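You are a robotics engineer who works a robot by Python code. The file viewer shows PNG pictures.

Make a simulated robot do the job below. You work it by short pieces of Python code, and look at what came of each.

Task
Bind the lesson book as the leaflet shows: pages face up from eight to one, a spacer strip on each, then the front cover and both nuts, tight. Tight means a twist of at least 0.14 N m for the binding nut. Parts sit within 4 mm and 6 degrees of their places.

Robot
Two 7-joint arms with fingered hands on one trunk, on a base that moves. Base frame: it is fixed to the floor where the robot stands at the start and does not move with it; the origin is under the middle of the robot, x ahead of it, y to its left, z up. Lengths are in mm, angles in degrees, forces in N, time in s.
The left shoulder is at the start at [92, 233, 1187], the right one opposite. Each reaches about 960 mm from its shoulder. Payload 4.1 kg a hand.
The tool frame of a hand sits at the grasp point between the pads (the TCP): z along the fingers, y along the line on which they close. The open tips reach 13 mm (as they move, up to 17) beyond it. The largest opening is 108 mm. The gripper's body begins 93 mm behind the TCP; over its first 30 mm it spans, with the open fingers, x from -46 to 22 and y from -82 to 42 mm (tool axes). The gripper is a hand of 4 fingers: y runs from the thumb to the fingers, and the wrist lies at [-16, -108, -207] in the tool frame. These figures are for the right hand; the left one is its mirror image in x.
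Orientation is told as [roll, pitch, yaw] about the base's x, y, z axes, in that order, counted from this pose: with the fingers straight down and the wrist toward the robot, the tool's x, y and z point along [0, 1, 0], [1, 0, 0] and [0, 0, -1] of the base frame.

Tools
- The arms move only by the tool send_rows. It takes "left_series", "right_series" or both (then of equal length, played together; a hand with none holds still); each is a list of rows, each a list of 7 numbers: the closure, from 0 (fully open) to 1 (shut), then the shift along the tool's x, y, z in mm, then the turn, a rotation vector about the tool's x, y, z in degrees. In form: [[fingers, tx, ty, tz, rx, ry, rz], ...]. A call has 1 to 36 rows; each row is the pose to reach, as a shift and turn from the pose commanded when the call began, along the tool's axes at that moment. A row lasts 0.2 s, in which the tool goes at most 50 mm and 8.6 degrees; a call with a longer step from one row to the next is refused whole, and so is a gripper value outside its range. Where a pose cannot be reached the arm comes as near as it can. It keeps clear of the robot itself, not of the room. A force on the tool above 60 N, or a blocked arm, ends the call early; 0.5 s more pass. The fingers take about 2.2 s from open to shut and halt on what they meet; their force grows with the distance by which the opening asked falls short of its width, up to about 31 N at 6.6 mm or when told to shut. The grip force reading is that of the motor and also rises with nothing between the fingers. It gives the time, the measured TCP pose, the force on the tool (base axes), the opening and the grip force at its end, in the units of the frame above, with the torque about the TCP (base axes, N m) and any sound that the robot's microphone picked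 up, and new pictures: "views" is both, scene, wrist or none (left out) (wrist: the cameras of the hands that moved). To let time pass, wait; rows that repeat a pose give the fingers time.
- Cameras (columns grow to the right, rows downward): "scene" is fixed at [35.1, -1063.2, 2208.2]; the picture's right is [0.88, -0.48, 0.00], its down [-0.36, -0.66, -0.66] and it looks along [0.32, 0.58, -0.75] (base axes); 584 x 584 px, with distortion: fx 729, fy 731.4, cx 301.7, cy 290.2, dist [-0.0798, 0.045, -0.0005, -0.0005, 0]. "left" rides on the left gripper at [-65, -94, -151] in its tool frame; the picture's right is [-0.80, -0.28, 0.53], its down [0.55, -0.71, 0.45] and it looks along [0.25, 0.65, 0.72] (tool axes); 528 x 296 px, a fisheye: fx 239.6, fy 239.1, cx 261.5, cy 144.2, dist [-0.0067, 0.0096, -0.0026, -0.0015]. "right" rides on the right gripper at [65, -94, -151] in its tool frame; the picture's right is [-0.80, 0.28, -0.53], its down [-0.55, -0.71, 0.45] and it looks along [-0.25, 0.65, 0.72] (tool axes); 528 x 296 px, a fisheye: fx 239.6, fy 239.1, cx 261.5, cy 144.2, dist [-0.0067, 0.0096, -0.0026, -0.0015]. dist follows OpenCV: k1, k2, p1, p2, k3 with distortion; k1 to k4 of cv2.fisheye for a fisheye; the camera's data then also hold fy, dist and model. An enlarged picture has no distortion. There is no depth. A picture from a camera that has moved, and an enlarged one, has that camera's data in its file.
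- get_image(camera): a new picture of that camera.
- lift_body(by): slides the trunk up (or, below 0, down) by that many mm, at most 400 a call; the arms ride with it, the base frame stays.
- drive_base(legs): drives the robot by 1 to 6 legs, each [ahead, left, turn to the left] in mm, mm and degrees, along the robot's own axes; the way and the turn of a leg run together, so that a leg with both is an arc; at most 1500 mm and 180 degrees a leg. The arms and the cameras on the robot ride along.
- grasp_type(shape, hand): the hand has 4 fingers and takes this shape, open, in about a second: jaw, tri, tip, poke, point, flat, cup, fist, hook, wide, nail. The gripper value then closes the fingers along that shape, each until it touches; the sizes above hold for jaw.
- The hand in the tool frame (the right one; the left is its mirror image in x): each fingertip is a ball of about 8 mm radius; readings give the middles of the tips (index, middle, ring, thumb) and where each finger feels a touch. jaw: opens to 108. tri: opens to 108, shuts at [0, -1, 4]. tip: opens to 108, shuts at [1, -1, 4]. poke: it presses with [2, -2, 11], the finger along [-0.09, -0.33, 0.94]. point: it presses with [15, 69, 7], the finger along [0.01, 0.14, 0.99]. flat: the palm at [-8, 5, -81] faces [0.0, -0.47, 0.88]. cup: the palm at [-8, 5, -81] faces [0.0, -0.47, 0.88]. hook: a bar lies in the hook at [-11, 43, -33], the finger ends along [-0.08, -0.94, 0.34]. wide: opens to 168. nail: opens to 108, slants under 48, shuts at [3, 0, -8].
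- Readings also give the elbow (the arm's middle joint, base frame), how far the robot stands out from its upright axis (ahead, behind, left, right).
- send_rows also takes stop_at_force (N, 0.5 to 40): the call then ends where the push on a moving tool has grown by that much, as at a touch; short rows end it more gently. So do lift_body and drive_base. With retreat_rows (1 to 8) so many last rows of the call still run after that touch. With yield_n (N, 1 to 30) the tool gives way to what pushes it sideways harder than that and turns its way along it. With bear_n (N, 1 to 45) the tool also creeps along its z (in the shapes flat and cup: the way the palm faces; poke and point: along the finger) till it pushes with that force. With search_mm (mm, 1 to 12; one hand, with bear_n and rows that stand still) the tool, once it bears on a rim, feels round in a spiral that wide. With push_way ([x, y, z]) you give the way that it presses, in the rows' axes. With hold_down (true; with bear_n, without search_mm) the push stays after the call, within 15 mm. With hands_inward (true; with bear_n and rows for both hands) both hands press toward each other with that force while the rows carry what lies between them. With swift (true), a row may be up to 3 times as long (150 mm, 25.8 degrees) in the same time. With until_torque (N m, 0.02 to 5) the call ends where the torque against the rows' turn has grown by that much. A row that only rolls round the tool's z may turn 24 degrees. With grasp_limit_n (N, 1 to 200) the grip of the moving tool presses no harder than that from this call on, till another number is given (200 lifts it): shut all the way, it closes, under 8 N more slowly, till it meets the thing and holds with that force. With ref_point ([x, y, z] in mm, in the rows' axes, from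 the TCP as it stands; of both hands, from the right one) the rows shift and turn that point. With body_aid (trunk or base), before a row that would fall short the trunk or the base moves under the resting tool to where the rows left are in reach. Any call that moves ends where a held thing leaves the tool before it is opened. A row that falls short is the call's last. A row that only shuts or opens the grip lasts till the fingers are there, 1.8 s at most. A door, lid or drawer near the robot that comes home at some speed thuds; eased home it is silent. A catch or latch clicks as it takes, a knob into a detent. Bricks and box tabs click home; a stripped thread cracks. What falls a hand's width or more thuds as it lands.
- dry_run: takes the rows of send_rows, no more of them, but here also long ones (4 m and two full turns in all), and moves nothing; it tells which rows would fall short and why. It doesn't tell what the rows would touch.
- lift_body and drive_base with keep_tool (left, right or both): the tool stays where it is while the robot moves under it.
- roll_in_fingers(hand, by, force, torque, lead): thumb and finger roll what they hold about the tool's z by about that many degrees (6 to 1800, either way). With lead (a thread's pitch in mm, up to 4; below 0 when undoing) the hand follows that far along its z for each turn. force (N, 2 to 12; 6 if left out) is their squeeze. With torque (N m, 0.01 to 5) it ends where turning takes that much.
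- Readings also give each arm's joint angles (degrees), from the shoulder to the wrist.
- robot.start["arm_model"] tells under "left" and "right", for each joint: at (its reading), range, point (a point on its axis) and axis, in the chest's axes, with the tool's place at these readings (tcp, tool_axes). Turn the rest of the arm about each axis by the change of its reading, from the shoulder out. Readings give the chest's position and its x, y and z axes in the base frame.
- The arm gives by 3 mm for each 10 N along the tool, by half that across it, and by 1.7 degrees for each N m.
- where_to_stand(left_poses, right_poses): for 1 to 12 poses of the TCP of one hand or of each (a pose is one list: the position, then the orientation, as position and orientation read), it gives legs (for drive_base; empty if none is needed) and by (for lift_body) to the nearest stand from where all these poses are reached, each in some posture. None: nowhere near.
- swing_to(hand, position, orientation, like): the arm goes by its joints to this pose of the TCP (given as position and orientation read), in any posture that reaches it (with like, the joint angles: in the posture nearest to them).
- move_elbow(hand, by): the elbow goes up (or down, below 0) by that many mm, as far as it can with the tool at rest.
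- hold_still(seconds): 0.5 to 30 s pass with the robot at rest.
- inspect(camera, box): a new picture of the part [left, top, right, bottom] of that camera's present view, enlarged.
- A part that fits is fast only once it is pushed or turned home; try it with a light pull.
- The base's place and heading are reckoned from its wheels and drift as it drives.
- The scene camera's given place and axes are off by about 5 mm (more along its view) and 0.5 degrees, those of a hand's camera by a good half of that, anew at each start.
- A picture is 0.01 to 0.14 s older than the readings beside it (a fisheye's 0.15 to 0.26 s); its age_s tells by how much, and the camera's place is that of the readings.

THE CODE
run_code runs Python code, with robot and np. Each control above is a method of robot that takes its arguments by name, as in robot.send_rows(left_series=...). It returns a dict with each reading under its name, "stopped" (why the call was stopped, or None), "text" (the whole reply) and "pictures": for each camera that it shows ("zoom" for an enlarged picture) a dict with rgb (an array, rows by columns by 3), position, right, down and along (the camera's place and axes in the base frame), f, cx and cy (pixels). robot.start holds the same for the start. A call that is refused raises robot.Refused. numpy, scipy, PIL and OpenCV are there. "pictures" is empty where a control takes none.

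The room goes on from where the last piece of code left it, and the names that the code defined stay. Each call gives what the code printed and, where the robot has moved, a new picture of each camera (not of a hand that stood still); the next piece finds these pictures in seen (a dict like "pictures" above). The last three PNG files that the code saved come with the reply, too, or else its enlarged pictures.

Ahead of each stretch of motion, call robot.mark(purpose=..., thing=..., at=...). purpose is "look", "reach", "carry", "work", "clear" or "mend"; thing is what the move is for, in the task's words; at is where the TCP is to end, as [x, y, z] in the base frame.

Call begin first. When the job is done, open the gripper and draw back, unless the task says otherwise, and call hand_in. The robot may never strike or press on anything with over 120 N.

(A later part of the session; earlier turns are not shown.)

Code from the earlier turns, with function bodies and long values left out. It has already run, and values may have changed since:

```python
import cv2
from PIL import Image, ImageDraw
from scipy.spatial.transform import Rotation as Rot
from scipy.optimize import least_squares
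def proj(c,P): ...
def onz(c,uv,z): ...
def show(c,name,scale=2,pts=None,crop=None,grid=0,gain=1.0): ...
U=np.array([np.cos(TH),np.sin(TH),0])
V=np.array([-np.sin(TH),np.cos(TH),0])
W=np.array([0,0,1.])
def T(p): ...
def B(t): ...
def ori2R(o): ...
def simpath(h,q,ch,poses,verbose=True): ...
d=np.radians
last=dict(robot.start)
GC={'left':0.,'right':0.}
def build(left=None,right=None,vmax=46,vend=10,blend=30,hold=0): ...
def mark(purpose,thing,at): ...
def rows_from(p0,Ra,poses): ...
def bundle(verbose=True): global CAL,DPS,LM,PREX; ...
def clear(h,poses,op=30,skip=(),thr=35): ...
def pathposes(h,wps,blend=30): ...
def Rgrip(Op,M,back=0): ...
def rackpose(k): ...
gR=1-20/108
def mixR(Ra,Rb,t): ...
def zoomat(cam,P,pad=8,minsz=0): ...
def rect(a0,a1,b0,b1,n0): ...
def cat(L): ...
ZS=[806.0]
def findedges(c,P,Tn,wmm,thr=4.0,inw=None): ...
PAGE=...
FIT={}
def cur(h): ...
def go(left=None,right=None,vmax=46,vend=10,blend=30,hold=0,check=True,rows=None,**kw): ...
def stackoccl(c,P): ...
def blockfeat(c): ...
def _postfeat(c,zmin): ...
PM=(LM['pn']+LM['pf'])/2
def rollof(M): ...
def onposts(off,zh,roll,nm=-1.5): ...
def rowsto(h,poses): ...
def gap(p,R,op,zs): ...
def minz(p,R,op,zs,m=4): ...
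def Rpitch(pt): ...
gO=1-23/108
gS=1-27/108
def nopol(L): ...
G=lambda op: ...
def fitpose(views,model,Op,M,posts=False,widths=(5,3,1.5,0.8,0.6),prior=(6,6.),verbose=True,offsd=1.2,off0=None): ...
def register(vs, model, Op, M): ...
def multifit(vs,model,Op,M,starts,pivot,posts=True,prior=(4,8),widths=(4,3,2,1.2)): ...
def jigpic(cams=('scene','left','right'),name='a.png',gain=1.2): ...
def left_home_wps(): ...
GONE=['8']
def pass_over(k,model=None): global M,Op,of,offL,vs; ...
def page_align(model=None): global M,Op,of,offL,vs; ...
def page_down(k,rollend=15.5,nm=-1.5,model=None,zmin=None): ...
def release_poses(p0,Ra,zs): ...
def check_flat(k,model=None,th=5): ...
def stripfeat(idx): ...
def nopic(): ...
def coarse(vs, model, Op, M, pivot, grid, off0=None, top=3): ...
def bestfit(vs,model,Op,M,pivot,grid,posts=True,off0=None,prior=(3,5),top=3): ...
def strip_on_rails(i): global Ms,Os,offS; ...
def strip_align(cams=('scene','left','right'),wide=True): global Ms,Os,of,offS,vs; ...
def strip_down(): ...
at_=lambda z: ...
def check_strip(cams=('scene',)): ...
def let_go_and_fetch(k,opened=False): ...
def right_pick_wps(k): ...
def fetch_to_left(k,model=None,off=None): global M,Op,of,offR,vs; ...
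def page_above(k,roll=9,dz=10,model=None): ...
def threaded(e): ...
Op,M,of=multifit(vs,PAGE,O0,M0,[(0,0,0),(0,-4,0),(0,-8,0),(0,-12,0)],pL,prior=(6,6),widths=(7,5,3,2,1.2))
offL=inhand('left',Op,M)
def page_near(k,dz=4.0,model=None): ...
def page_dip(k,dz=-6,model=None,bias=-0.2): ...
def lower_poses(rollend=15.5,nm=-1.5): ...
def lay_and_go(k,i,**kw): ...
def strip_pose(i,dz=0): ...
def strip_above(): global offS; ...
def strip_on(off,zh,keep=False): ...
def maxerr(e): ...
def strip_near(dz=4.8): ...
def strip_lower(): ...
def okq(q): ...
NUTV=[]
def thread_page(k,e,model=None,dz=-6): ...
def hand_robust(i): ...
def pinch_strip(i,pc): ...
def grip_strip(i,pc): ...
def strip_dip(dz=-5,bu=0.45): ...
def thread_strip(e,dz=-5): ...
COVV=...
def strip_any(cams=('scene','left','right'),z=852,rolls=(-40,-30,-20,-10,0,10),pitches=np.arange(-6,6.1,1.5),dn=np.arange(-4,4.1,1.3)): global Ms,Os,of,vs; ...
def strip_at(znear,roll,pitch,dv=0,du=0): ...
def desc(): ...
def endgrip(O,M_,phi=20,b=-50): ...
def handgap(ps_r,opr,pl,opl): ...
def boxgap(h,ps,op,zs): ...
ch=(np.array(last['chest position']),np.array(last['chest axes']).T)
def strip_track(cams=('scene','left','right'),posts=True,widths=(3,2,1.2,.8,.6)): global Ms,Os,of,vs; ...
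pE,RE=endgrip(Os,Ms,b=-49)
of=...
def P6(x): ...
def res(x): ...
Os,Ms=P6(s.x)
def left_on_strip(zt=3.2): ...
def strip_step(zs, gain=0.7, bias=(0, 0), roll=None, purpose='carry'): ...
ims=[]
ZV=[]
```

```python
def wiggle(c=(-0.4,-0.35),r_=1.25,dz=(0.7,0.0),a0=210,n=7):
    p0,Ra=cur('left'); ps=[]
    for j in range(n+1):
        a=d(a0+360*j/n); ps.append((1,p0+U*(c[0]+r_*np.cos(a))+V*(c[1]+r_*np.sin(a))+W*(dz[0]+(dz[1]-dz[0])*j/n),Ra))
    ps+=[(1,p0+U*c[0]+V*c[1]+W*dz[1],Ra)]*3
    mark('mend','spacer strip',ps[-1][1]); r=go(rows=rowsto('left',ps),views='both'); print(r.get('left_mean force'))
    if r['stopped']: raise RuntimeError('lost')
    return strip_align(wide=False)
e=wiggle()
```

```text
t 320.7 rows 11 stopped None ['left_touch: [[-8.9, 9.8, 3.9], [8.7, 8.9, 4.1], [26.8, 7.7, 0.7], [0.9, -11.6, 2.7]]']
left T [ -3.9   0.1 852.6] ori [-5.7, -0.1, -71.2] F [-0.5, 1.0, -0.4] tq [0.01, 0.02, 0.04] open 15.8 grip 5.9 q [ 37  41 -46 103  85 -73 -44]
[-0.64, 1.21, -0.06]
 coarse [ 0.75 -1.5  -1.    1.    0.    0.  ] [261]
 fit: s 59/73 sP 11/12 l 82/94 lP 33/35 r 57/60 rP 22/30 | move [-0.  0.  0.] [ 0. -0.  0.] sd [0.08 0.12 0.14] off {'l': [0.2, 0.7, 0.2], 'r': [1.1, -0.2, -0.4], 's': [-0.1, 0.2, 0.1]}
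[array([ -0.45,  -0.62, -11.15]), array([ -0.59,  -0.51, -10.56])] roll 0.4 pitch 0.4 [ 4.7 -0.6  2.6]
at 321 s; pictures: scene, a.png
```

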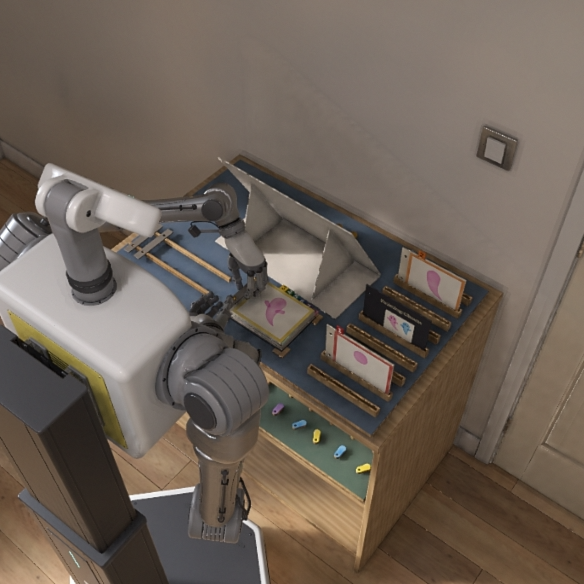

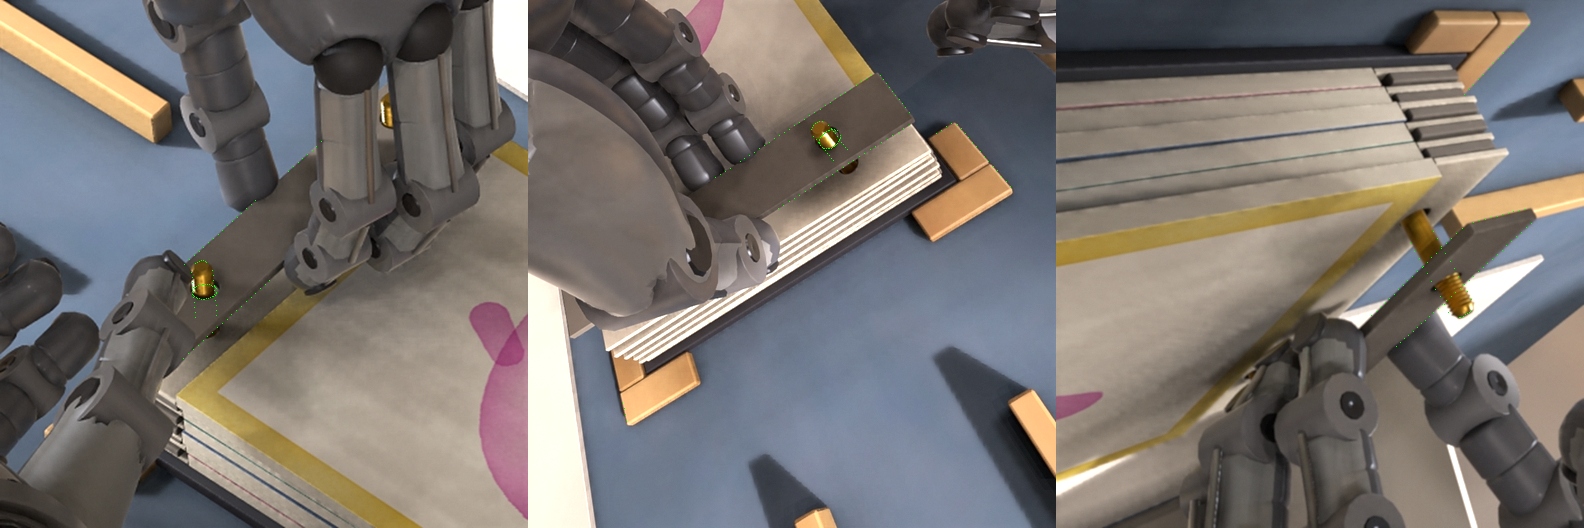

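```python
k='2'; pK,RK=Rgrip(*rackpose(k)); p0,Ra=cur('right')
Rcam=ori2R([3.5,54.0,0.9]); Rmid=mixR(Rcam,RE,.62)
wr1=[(gR,p0-Ra[:,2]*25+W*22,Ra),(gR,B([-75,-150,1000]),Rmid),(gR,B([20,-290,1080]),mixR(Rmid,mixR(Rcam,RK,.7),.8))]
pp=pathposes('right',wr1,30); skip=tuple('p'+x for x in GONE)
print(clear('right',pp,op=22,skip=skip,thr=60),handgap(pp[::3],22,cur('left'),30))
wr2=[(gR,B([130,-345,1090]),mixR(Rcam,RK,.8)),(gR,pK+W*120,RK),(gR,pK+W*50,RK),(gR,pK,RK)]
pp=pathposes('right',wr1+wr2,25); print(clear('right',pp,op=22,skip=skip+('p2',),thr=60))
rows=build(right=wr1+wr2,vmax=48,vend=6,blend=25); print(len(rows['right_series']))
print(robot.dry_run(right_series=rows_from(p0,Ra,wr1+wr2))['text'])
simpath('right',last['right_joint angles'],ch,[('w%d'%j,w[1],w[2]) for j,w in enumerate(wr1+wr2)])
wl=left_home_wps(); print([np.round(T(w[1])) for w in wl],len(build(left=wl,vmax=46,vend=6,blend=20)['left_series']))
```

```text
{'table': 43, 'p1': 39, 'posts': 43} [ 53.  69.  70.  75.  92. 115. 129. 144. 161. 179. 198. 217. 235. 254.]
{'table': 43, 'p1': 39, 'posts': 43}
35
every row is in reach
right fingertips at the last pose, as now bent (base frame): [[919.0, -137.0, 913.0], [926.0, -155.0, 914.0], [934.0, -170.0, 918.0], [887.0, -162.0, 915.0]]
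w0       [ -18   -5  -33  118 -163   47   30] err 0.0 elb [-543 -334  919] wr [-281 -143 1008]
w1       [ 15  41 -31 116 -95  57 -18] err 0.0 elb [-315 -612 1010] wr [-119 -358 1097]
w2       [ 68  64 -59 103 -94  83 -96] err 0.0 elb [-149 -641 1290] wr [  12 -351 1306]
w3       [  78   64  -70   94 -106   72 -124] err 0.0 elb [-140 -629 1336] wr [  60 -365 1313]
w4       [  79   50  -77   60 -107   52 -144] err 0.0 elb [ -87 -554 1304] wr [ 186 -375 1245]
w5       [  76   47  -83   57 -107   44 -142] err 0.0 elb [ -83 -542 1276] wr [ 186 -375 1175]
w6       [  74   44  -86   53 -107   39 -141] err 0.0 elb [ -79 -529 1253] wr [ 186 -375 1125]
[array([ -5.,  -0., 900.]), array([-45., -90., 985.]), array([ -82., -222., 1023.])] 24
at 321 s; pictures: scene
```

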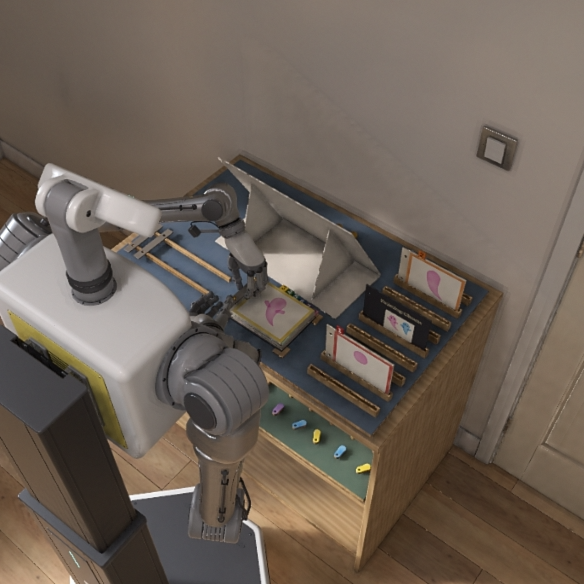

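```python
rr=rows['right_series']; GC['left']=G(30); rl=build(left=wl,vmax=40,vend=6,blend=20)['left_series']; nd=len(rr)+1-len(rl); print(nd)
rows2={'right_series':rr+[rr[-1]],'left_series':[[G(30),0,0,0,0,0,0]]*nd+rl}
def poses_of(h,rows_): p0,Ra=cur(h); return [(p0+Ra@x[1:4],Ra@Rot.from_rotvec(np.radians(x[4:7])).as_matrix()) for x in rows_]
g_=[handgap([a],22,b,30)[0] for a,b in zip(poses_of('right',rows2['right_series']),poses_of('left',rows2['left_series']))]; print(g_)
assert min(g_)>35
mark('reach','page 2',pK); r=go(rows=rows2,views='both'); check_strip(); jigpic(('scene',))
```

```text
10
[np.float64(63.0), np.float64(71.0), np.float64(68.0), np.float64(70.0), np.float64(71.0), np.float64(75.0), np.float64(85.0), np.float64(98.0), np.float64(113.0), np.float64(122.0), np.float64(126.0), np.float64(124.0), np.float64(120.0), np.float64(111.0), np.float64(101.0), np.float64(96.0), np.float64(96.0), np.float64(101.0), np.float64(111.0), np.float64(125.0), np.float64(138.0), np.float64(150.0), np.float64(166.0), np.float64(184.0), np.float64(201.0), np.float64(221.0), np.float64(243.0), np.float64(271.0), np.float64(281.0), np.float64(293.0), np.float64(282.0), np.float64(266.0), np.float64(255.0), np.float64(248.0), np.float64(245.0), np.float64(245.0)]
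t 328.9 rows 36 stopped None []
right T [ 294.3 -359.5  919.5] ori [0.1, 0.3, 23.6] F [-0.2, 0.3, -0.2] tq [-0.04, -0.01, -0.01] open 20.0 grip 0.0 q [  61   41  -54   56 -127   52 -149]
left T [ -82.3 -222.4 1021.5] ori [180.0, 55.0, -1.3] F [0.1, -0.6, 0.3] tq [-0.01, -0.03, 0.01] open 27.6 grip 0.0 q [  56   17 -116  113  -46  -98  -68]
 fit: s 182/195 sP 63/66 | move [-0.1  0.2  0.2] [-0.2  1.2  0.5] sd [0.37 0.91 1.11] off {'s': [-0.2, 0.1, 0.0]}
strip lies [  0.5   0.6 834.8] expected z 834.6 roll -1.2 pitch -0.2
at 329 s; pictures: scene, right, left, a.png
```

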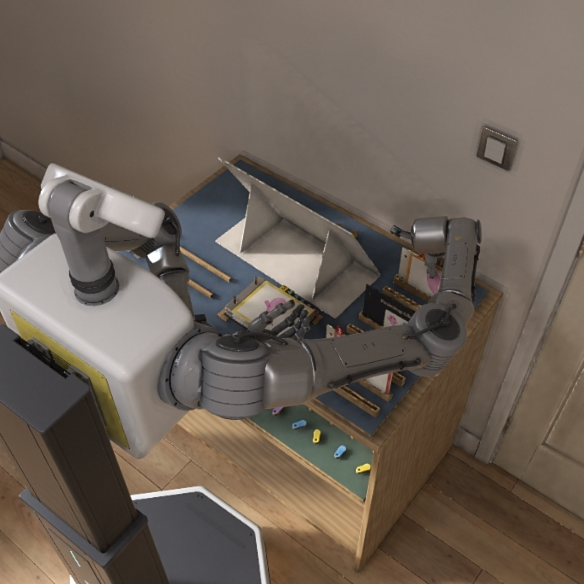

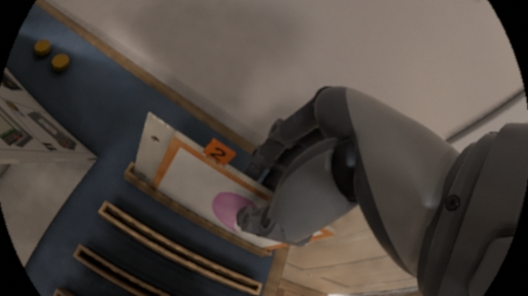

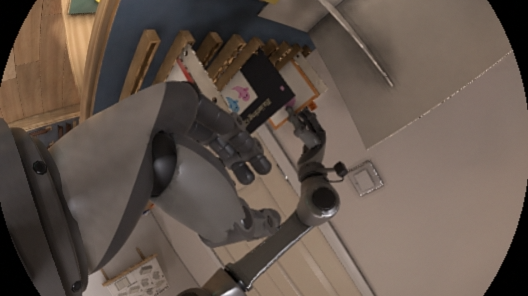

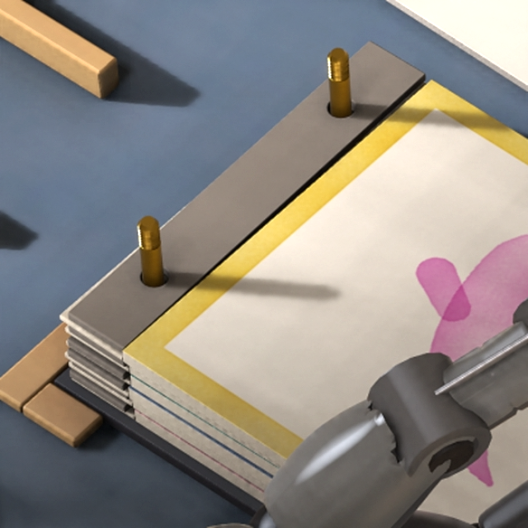

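```python
NUTV.append(zoomat('right',[B([335,-10,803]),B([375,-10,816]),B([335,-95,803]),B([375,-95,816])],pad=3))
COVV.append(('left',zoomat('left',[B([138,-255,800]),B([138,-255,940]),B([138,-450,800]),B([138,-450,940])],pad=2)))
q=fetch_to_left(k); assert okq(q); pass_over(k); e=page_above(k,roll=12)
```

```text
{'panel': 29, 'pC': 37, 'hand': 44} {}
t 330.2 None ['right_touch: [[9.2, 2.1, 3.7], [-9.8, 2.5, 4.1], [-27.1, 1.1, 0.6], [0.4, -2.9, 3.2]]']
right T [ 294.4 -360.   919. ] ori [0.1, 0.3, 23.7] F [-1.0, -1.8, 0.0] tq [-0.04, 0.0, 0.1] open 2.4 grip 31.1 q [  61   41  -54   56 -127   52 -149]
[[8.0, 6.0, 3.6], [-9.9, 6.4, 3.3], [-26.8, 6.1, 0.8], [0.9, -9.5, 3.0]]
t 334.5 rows 19 stopped None ['right_touch: [[9.2, 3.7, 4.2], [-8.5, 0.8, 3.3], [-26.5, 0.9, -0.4], [1.4, -3.8, 1.4]]']
right T [  12.6 -220.2 1078.5] ori [3.6, 53.9, 1.5] F [0.6, 0.8, -0.7] tq [-0.01, -0.04, -0.05] open 0.1 grip 31.1 q [  68   47  -56   84  -84   98 -103]
 fit: s 187/194 l 146/166 r 145/160 | move [-0.6 -0.2 -0.8] [-0.6 -0.3  0.2] sd [0.7  0.7  0.71] off {'l': [0.5, 0.3, -0.9], 'r': [1.1, 1.0, -0.3], 's': [-1.6, -1.3, 1.2]}
left TCP in page [127.9 -50.9  -1.1]
t 336.0 None ['left_touch: [[-6.0, 2.6, 4.9], [9.3, 1.3, 2.4], [27.2, -0.7, 0.1], [-1.3, -3.3, 3.3]]', 'right_touch: [[8.4, 3.0, 3.5], [-7.8, 0.8, 2.4], [-26.2, -1.6, -1.1], [0.9, -3.7, 2.0]]']
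left T [ -82.1 -222.4 1021.6] ori [179.9, 55.0, -1.3] F [0.2, -0.2, 0.8] tq [0.07, 0.03, 0.04] open 1.4 grip 30.7 q [  57   17 -116  113  -46  -98  -69]
[[-6.1, 6.9, 3.9], [10.6, 5.9, 3.3], [27.9, 5.2, 0.6], [-0.9, -9.1, 3.1]]
t 338.3 rows 4 stopped None ['left_touch: [[-8.1, 2.0, 3.3], [9.8, -0.4, 2.4], [25.7, -1.3, 0.1], [-1.5, -3.7, 3.9]]']
right T [  48.5 -234.7 1102.2] ori [3.7, 54.2, 1.4] F [1.0, -1.0, 0.1] tq [-0.03, -0.01, -0.01] open 19.3 grip 0.2 q [  71   46  -56   76  -83  101 -109]
 fit: s 192/204 l 164/186 r 143/170 | move [-0.8  0.4  2.1] [ 1.3  1.  -0.2] sd [0.69 0.7  0.71] off {'l': [0.3, 0.3, -0.7], 'r': [1.6, 1.5, -0.4], 's': [-1.9, -1.8, 1.2]}
in left [-127.4   12.    53. ] [ 0.9 -5.7 -0.9]
t 341.2 rows 12 stopped None ['left_touch: [[-9.4, 2.2, 3.9], [8.8, -0.3, 2.8], [27.1, -2.5, -0.4], [-0.7, -4.1, 3.0]]']
left T [ -50.3 -125.7  897.6] ori [79.2, 83.9, -75.9] F [-0.3, -0.4, 0.5] tq [-0.03, 0.0, 0.01] open 0.1 grip 31.1 q [  44   23 -102  119  -14 -100  -66]
 starts [950]
 fit: s 115/128 sP 12/12 s 188/201 sP 8/8 l 106/122 lP 25/28 l 170/190 lP 11/12 r 131/139 rP 7/7 r 200/206 rP 4/4 | move [ 0.1 -0.1  0.3] [ 0.  0. -0.] sd [0.14 0.14 0.17] off {'l': [1.0, 0.7, -2.7], 'r': [3.2, 1.7, -2.8], 's': [-0.1, 0.0, 0.1]}
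[array([-1.17, -1.2 , 14.1 ]), array([-1.31, -1.6 , 13.48])] roll 11.7 pitch -0.4
at 341 s; pictures: scene, right, left, a.png
```

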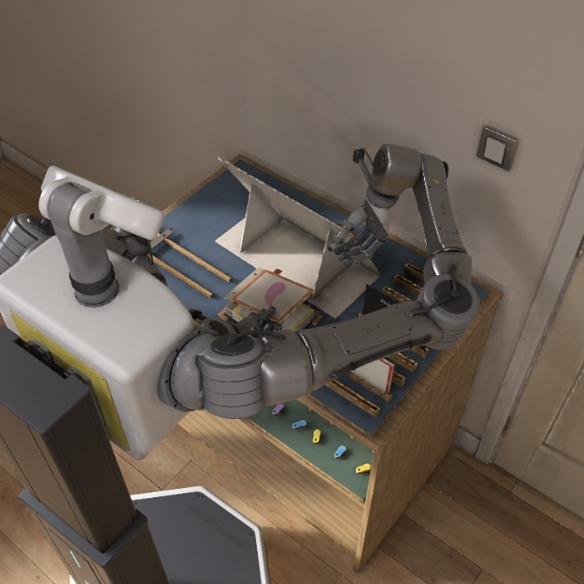

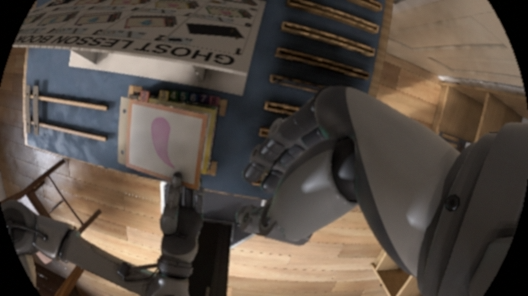

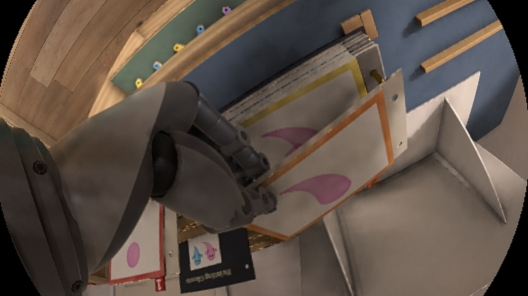

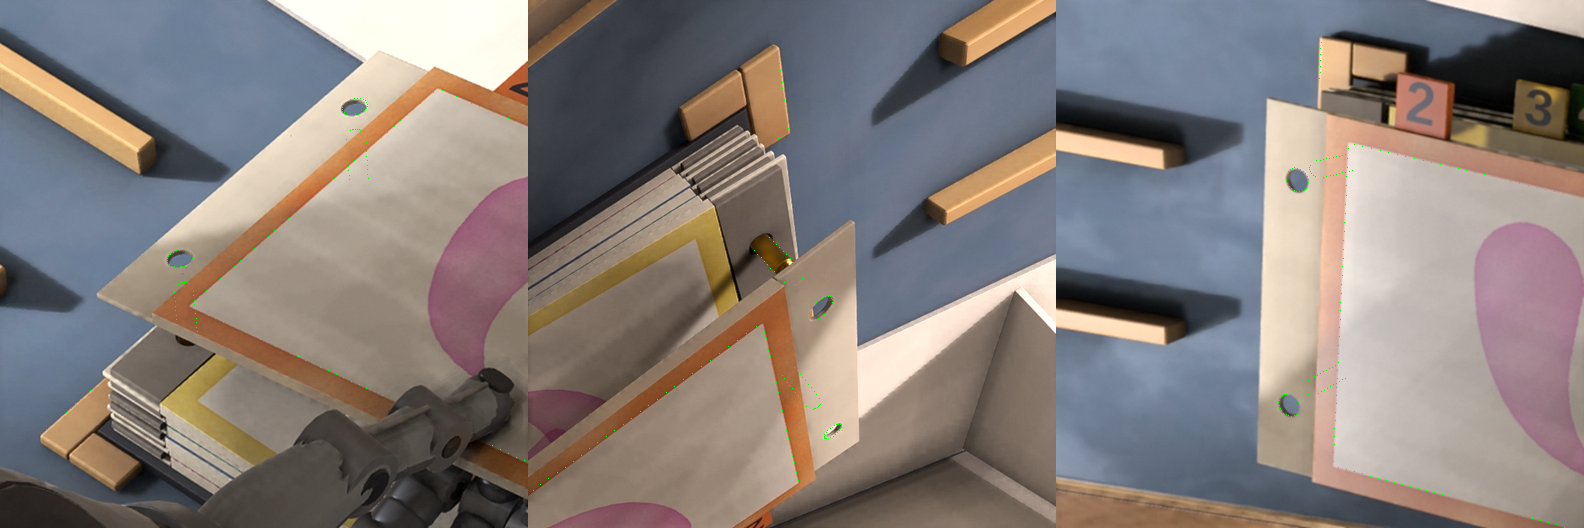

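```python
cS=zoomat('scene',[B([-60,55,814]),B([40,55,814]),B([-60,130,814]),B([40,130,814])],pad=2); show(cS['rgb'],'a.png',1.6,gain=1.0)
```

```text
at 341 s; pictures: a.png
```

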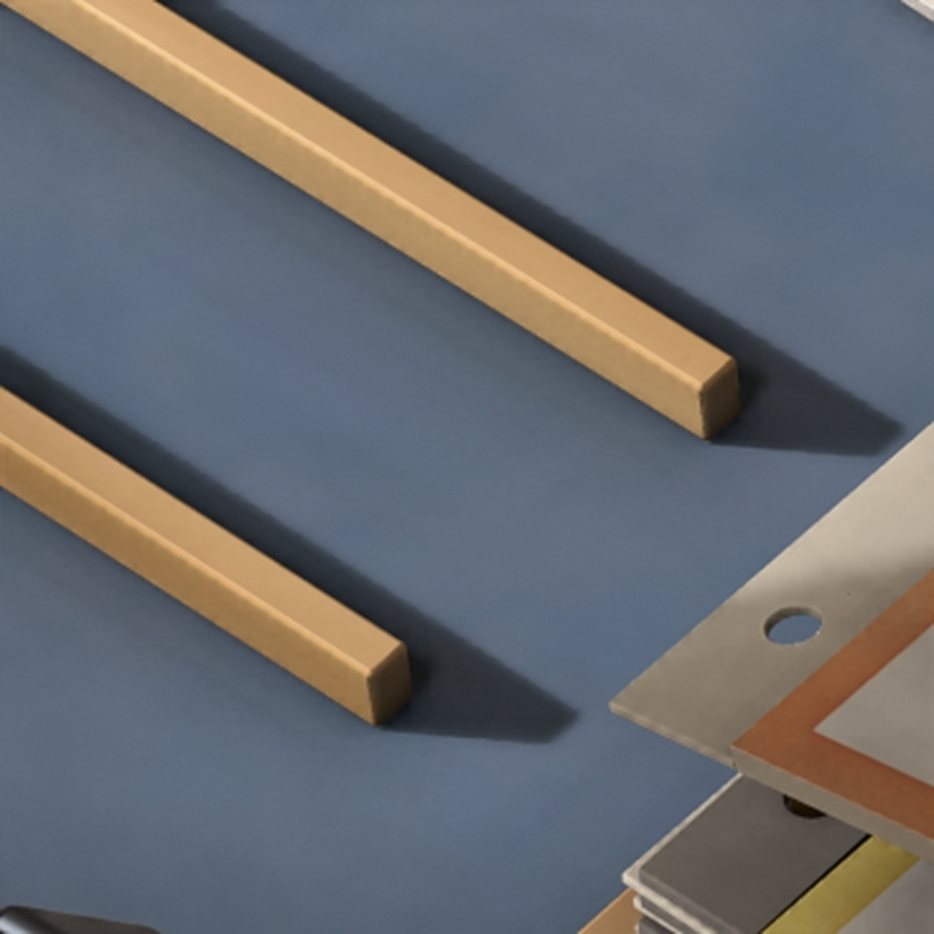

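```python
RAIL={'u':[-44.,16.],'w':8.,'v':62.,'z0':803.,'z1':814.5}
for uv,z_ in[((699,387),814.5),((736,361),814.5),((704,439),803),((367,672),814.5),((405,643),814.5),((374,725),803)]: print(np.round(T(onz(cS,np.array(uv)/1.6,z_)),1))
a_=T(onz(cS,np.array((699,387))/1.6,814.5)); b_=T(onz(cS,np.array((367,672))/1.6,814.5)); RAIL['u']=[b_[0],a_[0]]; RAIL['v']=(a_[1]+b_[1])/2
def railfeat(c,RL=None,L_=45):
    RL=RL or RAIL; o=T(c['position']); out=[]
    for u0 in RL['u']:
        u1=u0+RL['w']; v0=RL['v']; z0,z1=RL['z0'],RL['z1']; vis={'n':o[0]<u0,'f':o[0]>u1,'e':o[1]<v0,'t':True,'b':False}
        for f1,f2,p,q,n_ in[('n','t',(u0,v0+2,z1),(u0,v0+L_,z1),8),('f','t',(u1,v0+2,z1),(u1,v0+L_,z1),8),('n','b',(u0,v0+2,z0),(u0,v0+L_,z0),8),('f','b',(u1,v0+2,z0),(u1,v0+L_,z0),8),
                            ('e','t',(u0+1.5,v0,z1),(u1-1.5,v0,z1),5),('e','b',(u0+1.5,v0,z0),(u1-1.5,v0,z0),5),('e','n',(u0,v0,z0+1.5),(u0,v0,z1-1.5),5),('e','f',(u1,v0,z0+1.5),(u1,v0,z1-1.5),5)]:
            if vis[f1]!=vis[f2]: p,q=B(p),B(q); out.append((np.linspace(p,q,n_),np.tile((q-p)/np.linalg.norm(q-p),(n_,1))))
    return cat(out)
def mk(x): return {'u':[x[0],x[1]],'w':x[2],'v':x[3],'z0':x[4],'z1':814.5}
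x=np.array([*RAIL['u'],8,RAIL['v'],803.])
for w in(1.5,.8,.6):
    P,Tn=railfeat(cS,mk(x)); ok,e_,nr,ppm=findedges(cS,P,Tn,w)
    s=least_squares(lambda x:np.r_[(((proj(cS,railfeat(cS,mk(x))[0])-e_)*nr).sum(1)/ppm)[ok],(x[2]-8)*.3,(x[4]-803)*.3],x,loss='soft_l1',f_scale=.15); x=s.x
print(np.round(x,2),ok.sum(),len(ok),np.round(np.std(s.fun),2)); RAIL=mk(x)
def postfeat(c,zmin):
    P,Tn=cat([_postfeat(c,zmin),blockfeat(c),railfeat(c)]); k_=~stackoccl(c,P); return P[k_],Tn[k_]
def alignviews(model,Op,M,cams):
    b=model['box']; spine=rect(b[0],min(b[1],40),b[2],b[3],0)@M.T+Op; vs=[]
    for k_ in cams:
        vs.append((k_,zoomat(k_,np.vstack([spine,[LM[n] for n in('NLo','NLs','FLo','FLs')],[B([u_,RAIL['v']+12,812]) for u_ in(-44,24)]]),pad=4)))
        if b[1]>60: vs.append((k_,zoomat(k_,rect(b[0],b[1],b[2],b[3],0)@M.T+Op,pad=4)))
    return vs
e=page_align()
```

```text
[ 21.3  77.9 814.5]
[ 28.4  77.1 814.5]
[ 21.4  78.1 803. ]
[-48.5  78.1 814.5]
[-41.2  77.6 814.5]
[-48.5  78.1 803. ]
[-48.71  21.27   7.38  77.36 803.21] 50 52 0.06
 starts [1027]
 fit: s 111/130 sP 51/56 s 127/194 sP 27/29 l 98/121 lP 71/72 l 166/189 lP 12/12 r 122/130 rP 42/57 r 199/206 rP 4/5 | move [ 0.1 -0.1  0.1] [-0.  -0.2 -0.1] sd [0.08 0.09 0.13] off {'l': [0.6, 0.2, -1.5], 'r': [2.9, 1.3, -1.7], 's': [-0.2, 0.1, 0.0]}
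[array([-0.68, -0.84, 13.04]), array([-0.83, -1.45, 12.46])] roll 12.1 pitch -0.4
at 341 s; pictures: a.png
```

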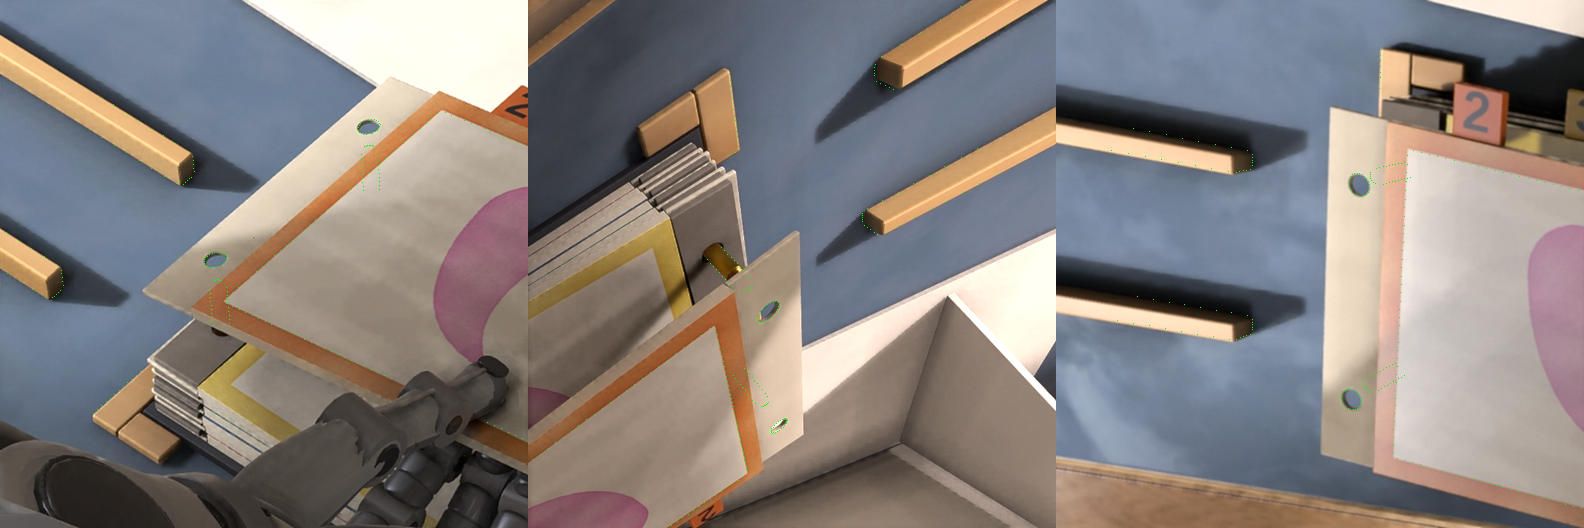

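```python
def page_step(zs,rolls=None,gain=0.7,bias=(0,0),model=None,wig=None,measure_=True):
    # zs: height of the holes' middle relative to the post tips, one per row
    nm=(model or PAGE).get('nm',-1.5); er=(Op+M[:,2]*nm-PM)*[1,1,0]; sh=er*(1-gain)+bias[0]*U+bias[1]*V; ps=[]
    rolls=[rollof(M)]*len(zs) if rolls is None else rolls
    for j,(z_,ro) in enumerate(zip(zs,rolls)):
        p,R=onposts(offL,PM[2]+z_,ro,nm); w_=wig[j] if wig is not None else (0,0); ps.append((1,p+sh+w_[0]*U+w_[1]*V,R))
    print('finger gaps',np.round([gap(p,R,2,ZS[0]) for g,p,R in ps],1))
    mark('carry','page '+k if k!='C' else 'front cover',ps[-1][1]); r=go(rows=rowsto('left',ps),views='both')
    if r['stopped']: raise RuntimeError('stopped')
    return page_align(model)
for ro in(13,14.5,16):
    p,R=onposts(offL,847,ro,-1.5); print(ro,round(p[2],1),[round(minz(p,R,op,ZS[0],3),1) for op in(2,10,14,22)])
e=page_step([10.5,7.5,5.2,4.5,4.5,4.5],rolls=[12.5,13,13,13,13,13],gain=0.8,bias=(0.1,-0.2))
```

```text
13 874.4 [np.float64(876.6), np.float64(880.2), np.float64(882.0), np.float64(885.7)]
14.5 877.6 [np.float64(876.7), np.float64(880.3), np.float64(882.1), np.float64(885.7)]
16 880.8 [np.float64(876.8), np.float64(880.4), np.float64(882.2), np.float64(885.8)]
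finger gaps [20.  18.3 16.4 15.8 15.8 15.8]
t 342.9 rows 6 stopped None ['left_touch: [[-8.2, 2.8, 5.0], [9.3, -0.6, 3.1], [27.2, -1.9, -0.1], [0.2, -4.6, 3.1]]']
left T [ -48.4 -123.7  891.9] ori [84.7, 83.1, -70.1] F [0.6, -0.6, 0.3] tq [-0.01, -0.01, 0.01] open 0.1 grip 30.2 q [  44   24 -102  118  -15  -98  -65]
 starts [1085]
 fit: s 111/128 sP 55/55 s 186/201 sP 27/28 l 101/120 lP 64/67 l 168/188 lP 2/6 r 121/129 rP 41/59 r 200/206 rP 4/6 | move [ 0.1 -0.   0.1] [-0. -0. -0.] sd [0.07 0.08 0.12] off {'l': [1.0, 0.7, -0.8], 'r': [2.9, 1.3, -1.2], 's': [-0.1, -0.0, 0.0]}
[array([0.58, 2.04, 5.59]), array([0.44, 2.39, 5.67])] roll 12.4 pitch 0.1
at 343 s; pictures: scene, left, a.png
```

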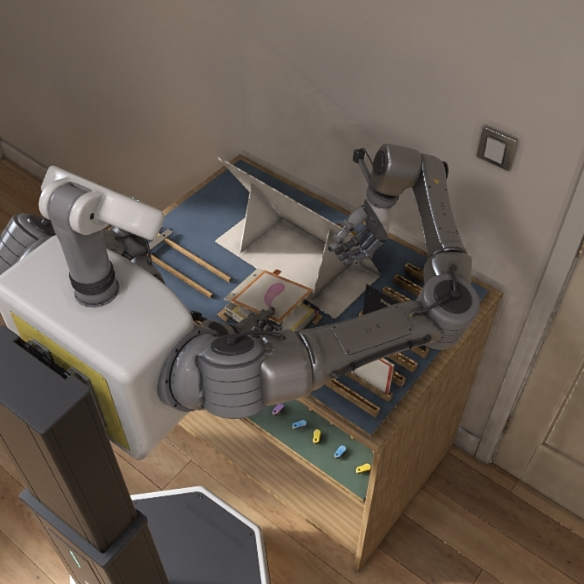

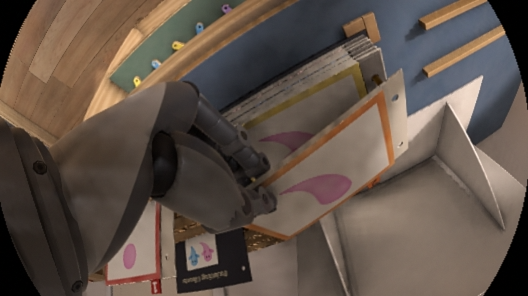

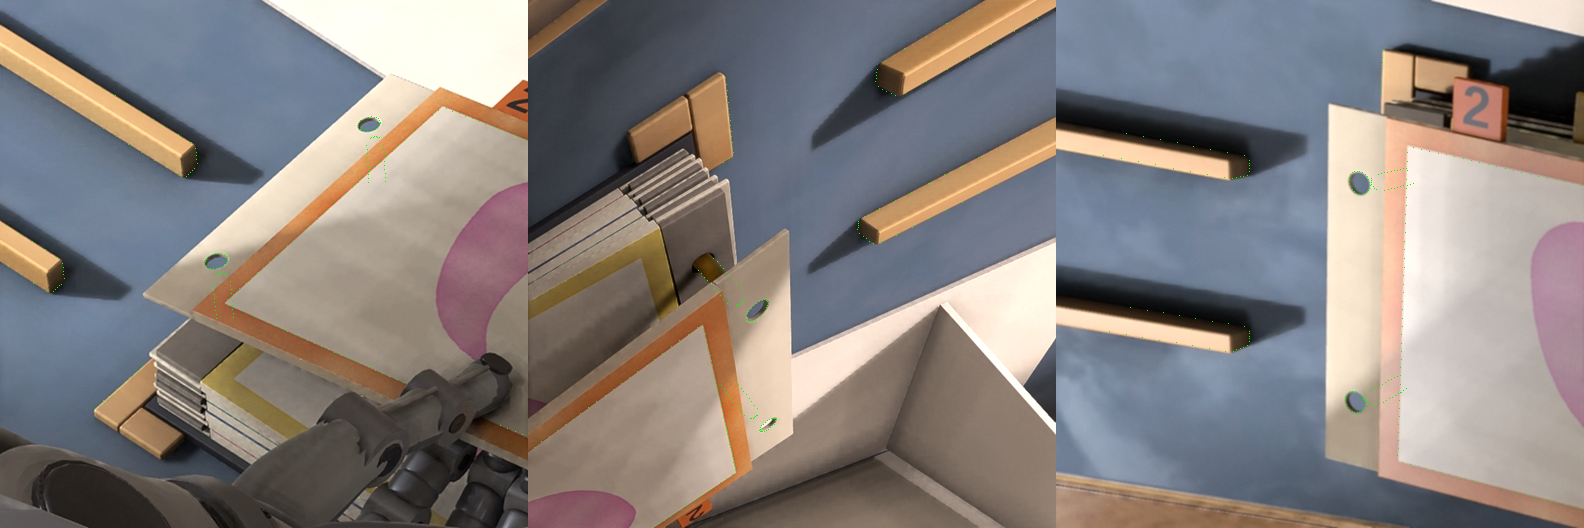

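```python
e=page_step([4.8,3.4,1.8,0,-2.2,-4.5,-5.5,-5.5,-5.5],rolls=[12.6,12.8,13,13,13.2,13.4,13.5,13.5,13.5],gain=0.72,bias=(0.1,-0.2))
```

```text
finger gaps [16.1 15.3 14.2 12.5 10.8  9.1  8.4  8.4  8.4]
t 345.2 rows 9 stopped None ['left_touch: [[-9.3, 1.8, 3.9], [9.8, -0.4, 3.2], [26.5, -1.9, 0.4], [-0.7, -4.4, 2.9]]']
left T [ -49.7 -125.8  881.6] ori [84.7, 82.0, -70.5] F [0.1, -0.7, 0.6] tq [-0.03, 0.0, -0.02] open 0.1 grip 31.7 q [  43   24 -102  117  -16  -96  -64]
 starts [1102]
 fit: s 109/124 sP 67/70 s 179/194 sP 41/44 l 99/111 lP 59/77 l 176/186 lP 1/16 r 105/116 rP 50/75 r 184/196 rP 18/24 | move [ 0.2 -0.1  0.2] [ 0. -0. -0.] sd [0.06 0.08 0.09] off {'l': [0.4, 0.6, -0.5], 'r': [2.8, 1.3, -0.9], 's': [-0.1, 0.1, 0.1]}
[array([ 0.03,  0.27, -6.46]), array([-0.11,  0.22, -6.43])] roll 13.5 pitch 0.0
at 345 s; pictures: scene, left, a.png
```

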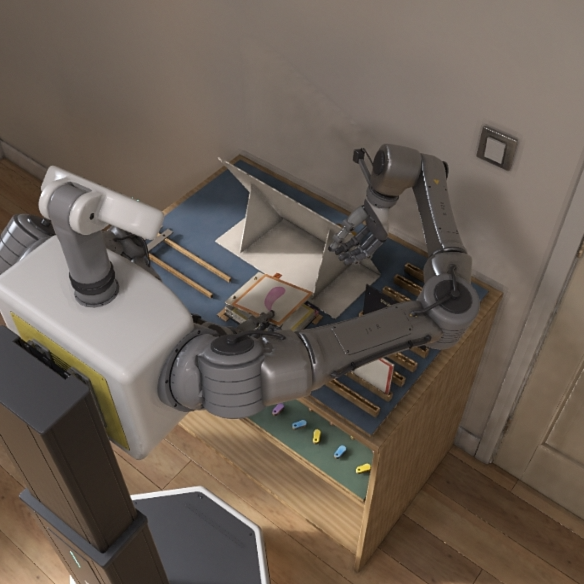

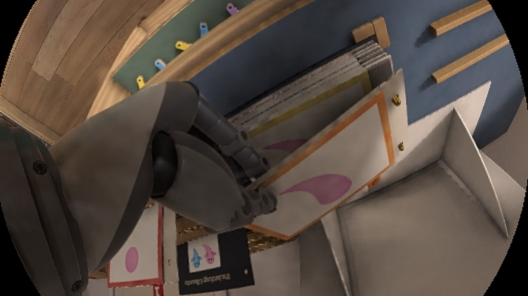

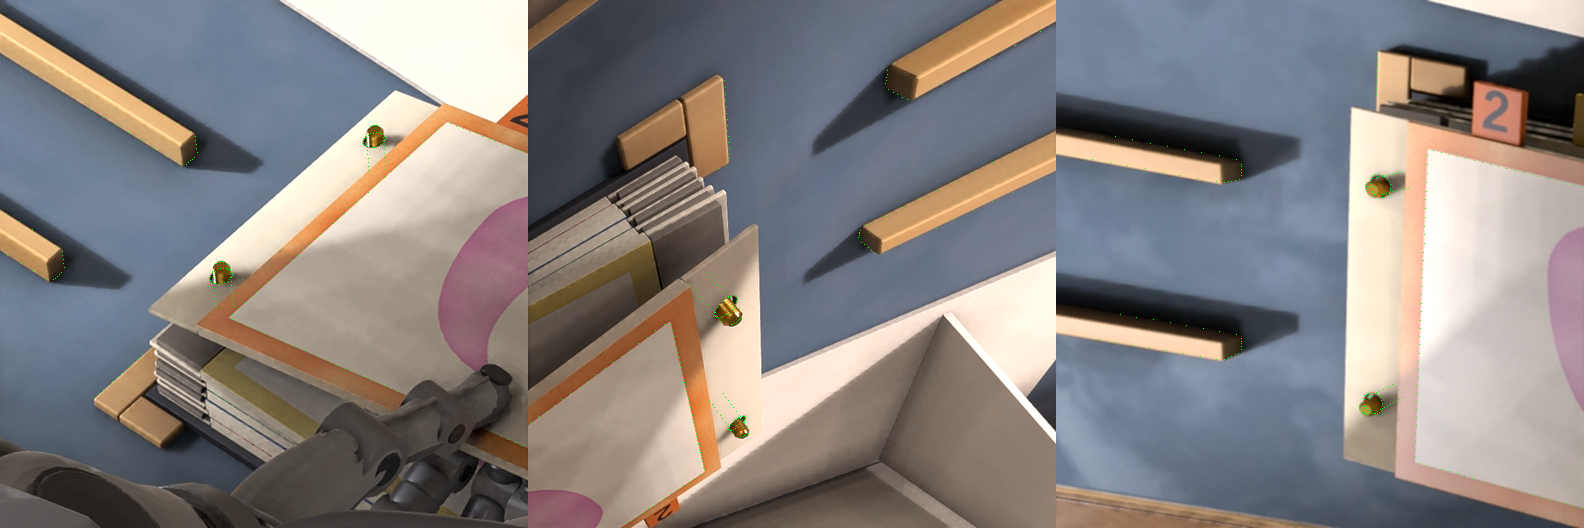

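```python
wg=[(0,0),(0,0),(0,-.3),(-.7,-.7),(.7,-.7),(.7,.7),(-.6,.6),(0,0),(0,0),(0,0)]
e=page_step([-7.5,-9,-10.5,-11.5,-12,-12.2,-12.4,-12.5,-12.5,-12.5],rolls=[14,14.7,15.4,15.9,16.1,16.2,16.3,16.3,16.3,16.3],gain=0.6,bias=(0.1,-0.25),wig=wg)
```

```text
finger gaps [8.3 8.3 8.3 8.7 8.  8.  8.6 8.2 8.2 8.2]
t 347.7 rows 10 stopped None ['left_touch: [[-8.9, 1.6, 4.0], [9.2, -0.1, 3.8], [27.0, -1.8, 0.3], [0.7, -3.8, 3.3]]']
left T [ -49.5 -125.3  882.1] ori [85.9, 79.2, -69.1] F [0.6, -0.7, 0.0] tq [-0.03, 0.05, 0.02] open 0.1 grip 31.2 q [  42   25 -102  117  -18  -94  -62]
 starts [1146]
 fit: s 116/122 sP 76/79 s 185/198 sP 47/54 l 99/110 lP 70/85 l 178/189 lP 10/26 r 108/118 rP 39/85 r 188/200 rP 21/30 | move [0.1 0.  0.1] [ 0. -0. -0.] sd [0.04 0.05 0.08] off {'l': [-0.6, 0.7, -0.8], 'r': [2.6, 0.9, -0.7], 's': [-0.1, 0.1, 0.1]}
[array([ -0.22,  -0.24, -11.08]), array([ -0.36,   0.12, -11.35])] roll 15.7 pitch -0.2
at 348 s; pictures: scene, a.png
```

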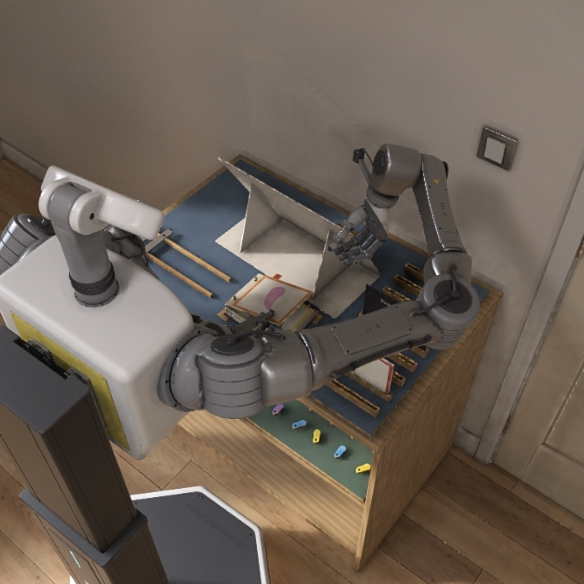

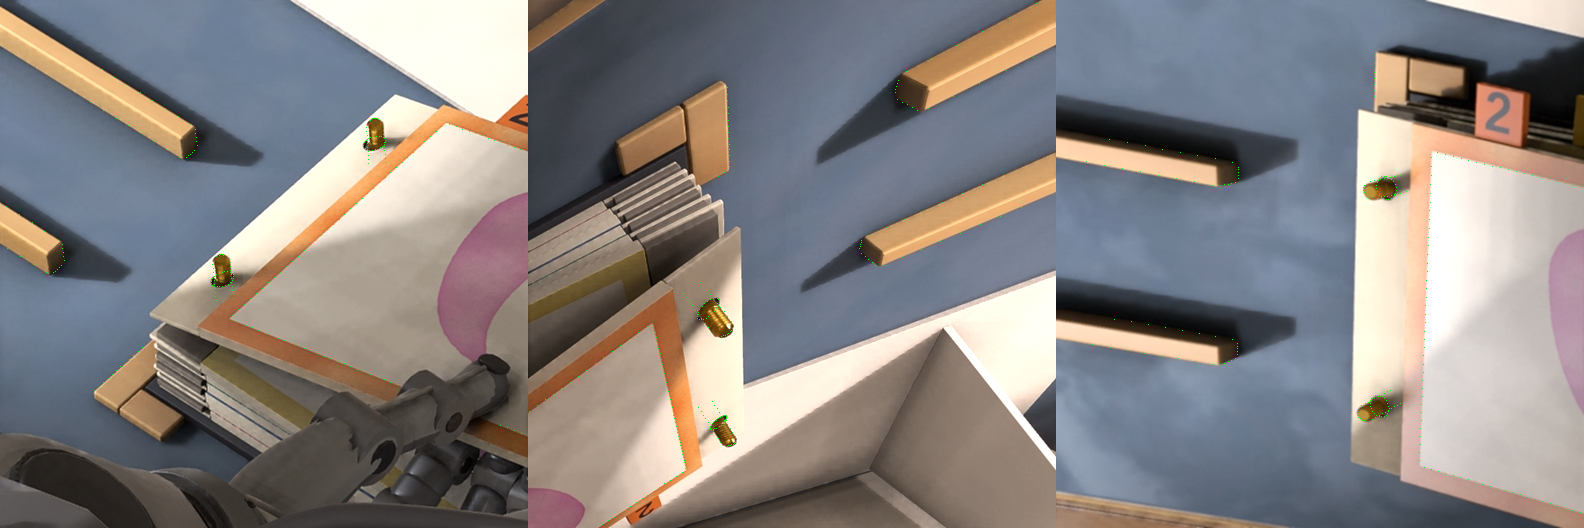

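```python
def release2(op0=13,m0=2.5):
    p0,Ra=cur('left'); zs=ZS[0]; print('gap when open',round(gap(p0,Ra,op0,zs),1)); assert gap(p0,Ra,op0,zs)>m0-1.5
    ps=[(G(op0),p0,Ra)]*2; Rb=Rpitch(36); du=-43.5-T(p0)[0]
    for f,op in zip((.15,.35,.55,.75,.92,1.0),(op0+1,op0+4,20,22,22,22)):
        R=mixR(Ra,Rb,f); p=p0+U*du*f; p[2]=minz(p,R,op,zs,4.0); p[2]=min(max(p[2],ps[-1][1][2]-8),ps[-1][1][2]); ps.append((G(op+1),p,R)); print(np.round(T(p),1),round(gap(p,R,op,zs),1),end='; ')
    p1=ps[-1][1]
    for s_ in(5,13,24,38): ps.append((gO,p1-U*s_+W*max(0,s_-20)*.3,Rb))
    return ps
ps=release2(); mark('clear','page '+k,ps[-1][1]); r=go(rows=rowsto('left',ps))
def flat_after(k,model=None,th=5,step=4.7):
    ZS[0]+=step; O1,M1=check_flat(k,model,th); ok=abs(O1[2]+th/2-ZS[0])<1.3 and abs(rollof(M1))<1 and FIT['worst']>.6
    if ok: ZS[0]=(ZS[0]+O1[2]+th/2)/2
    else: ZS[0]-=step
    return ok
def to_strip(i):
    pS,RS=strip_pose(i,15); p1,Rb=cur('left'); zc=max(900,p1[2]+33)
    wl=[(gS,B([-105,-70,zc]),mixR(Rb,RS,.3)),(gS,B([-40,70,zc]),mixR(Rb,RS,.85)),(gS,pS+W*32,RS),(gS,pS,RS)]
    print(clear('left',pathposes('left',wl,22)[3:-5],op=25,skip=tuple('p'+x for x in GONE)))
    mark('reach','spacer strip',pS); go(left=wl,vend=5,blend=22,hold=2,views='both'); return hand_robust(i)
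i=6
if flat_after(k): pc=to_strip(i)
print(ZS)
```

```text
gap when open 3.9
[ -48.5 -124.5  879.8] 4.0; [ -47.3 -124.5  877.3] 4.0; [ -46.1 -124.5  875.5] 4.0; [ -45.  -124.5  873.1] 4.0; [ -44.  -124.5  869.8] 4.0; [ -43.5 -124.5  868.1] 4.0; t 351.6 rows 12 stopped None []
left T [ -81.5 -123.2  872.7] ori [0.3, 54.2, -156.5] F [0.1, 0.4, 0.8] tq [0.02, 0.02, 0.03] open 23.1 grip 0.1 q [  49   26  -87  128   31 -100  -74]
 starts [644]
 fit: s 50/54 sP 39/41 s 101/119 sP 25/31 r 102/109 rP 73/105 r 196/208 rP 43/60 | move [ 0.  0. -0.] [-0.2 -0.   0. ] sd [0.05 0.05 0.11] off {'r': [2.6, 1.1, -1.1], 's': [-0.1, 0.2, 0.1]}
placed 2 [ -0.1   0.5 839. ] expected z 838.3 roll 0.1 pitch -0.5 yaw 0.2
{'posts': 32}
t 356.9 rows 23 stopped None []
left T [-16.4 320.5 836. ] ori [-6.0, -0.1, -66.7] F [1.1, -0.8, -0.1] tq [0.01, 0.03, -0.03] open 26.1 grip 0.0 q [ 25  56 -23  80  98 -89 -80]
 hand [-16.5 319.6 834.5] singles [[-16.5, 320.0, 834.6], [-16.4, 319.2, 834.5]] reading [-16.4 320.5 836. ]
[np.float64(841.128077978586)]
at 357 s; pictures: scene, left, a.png
```

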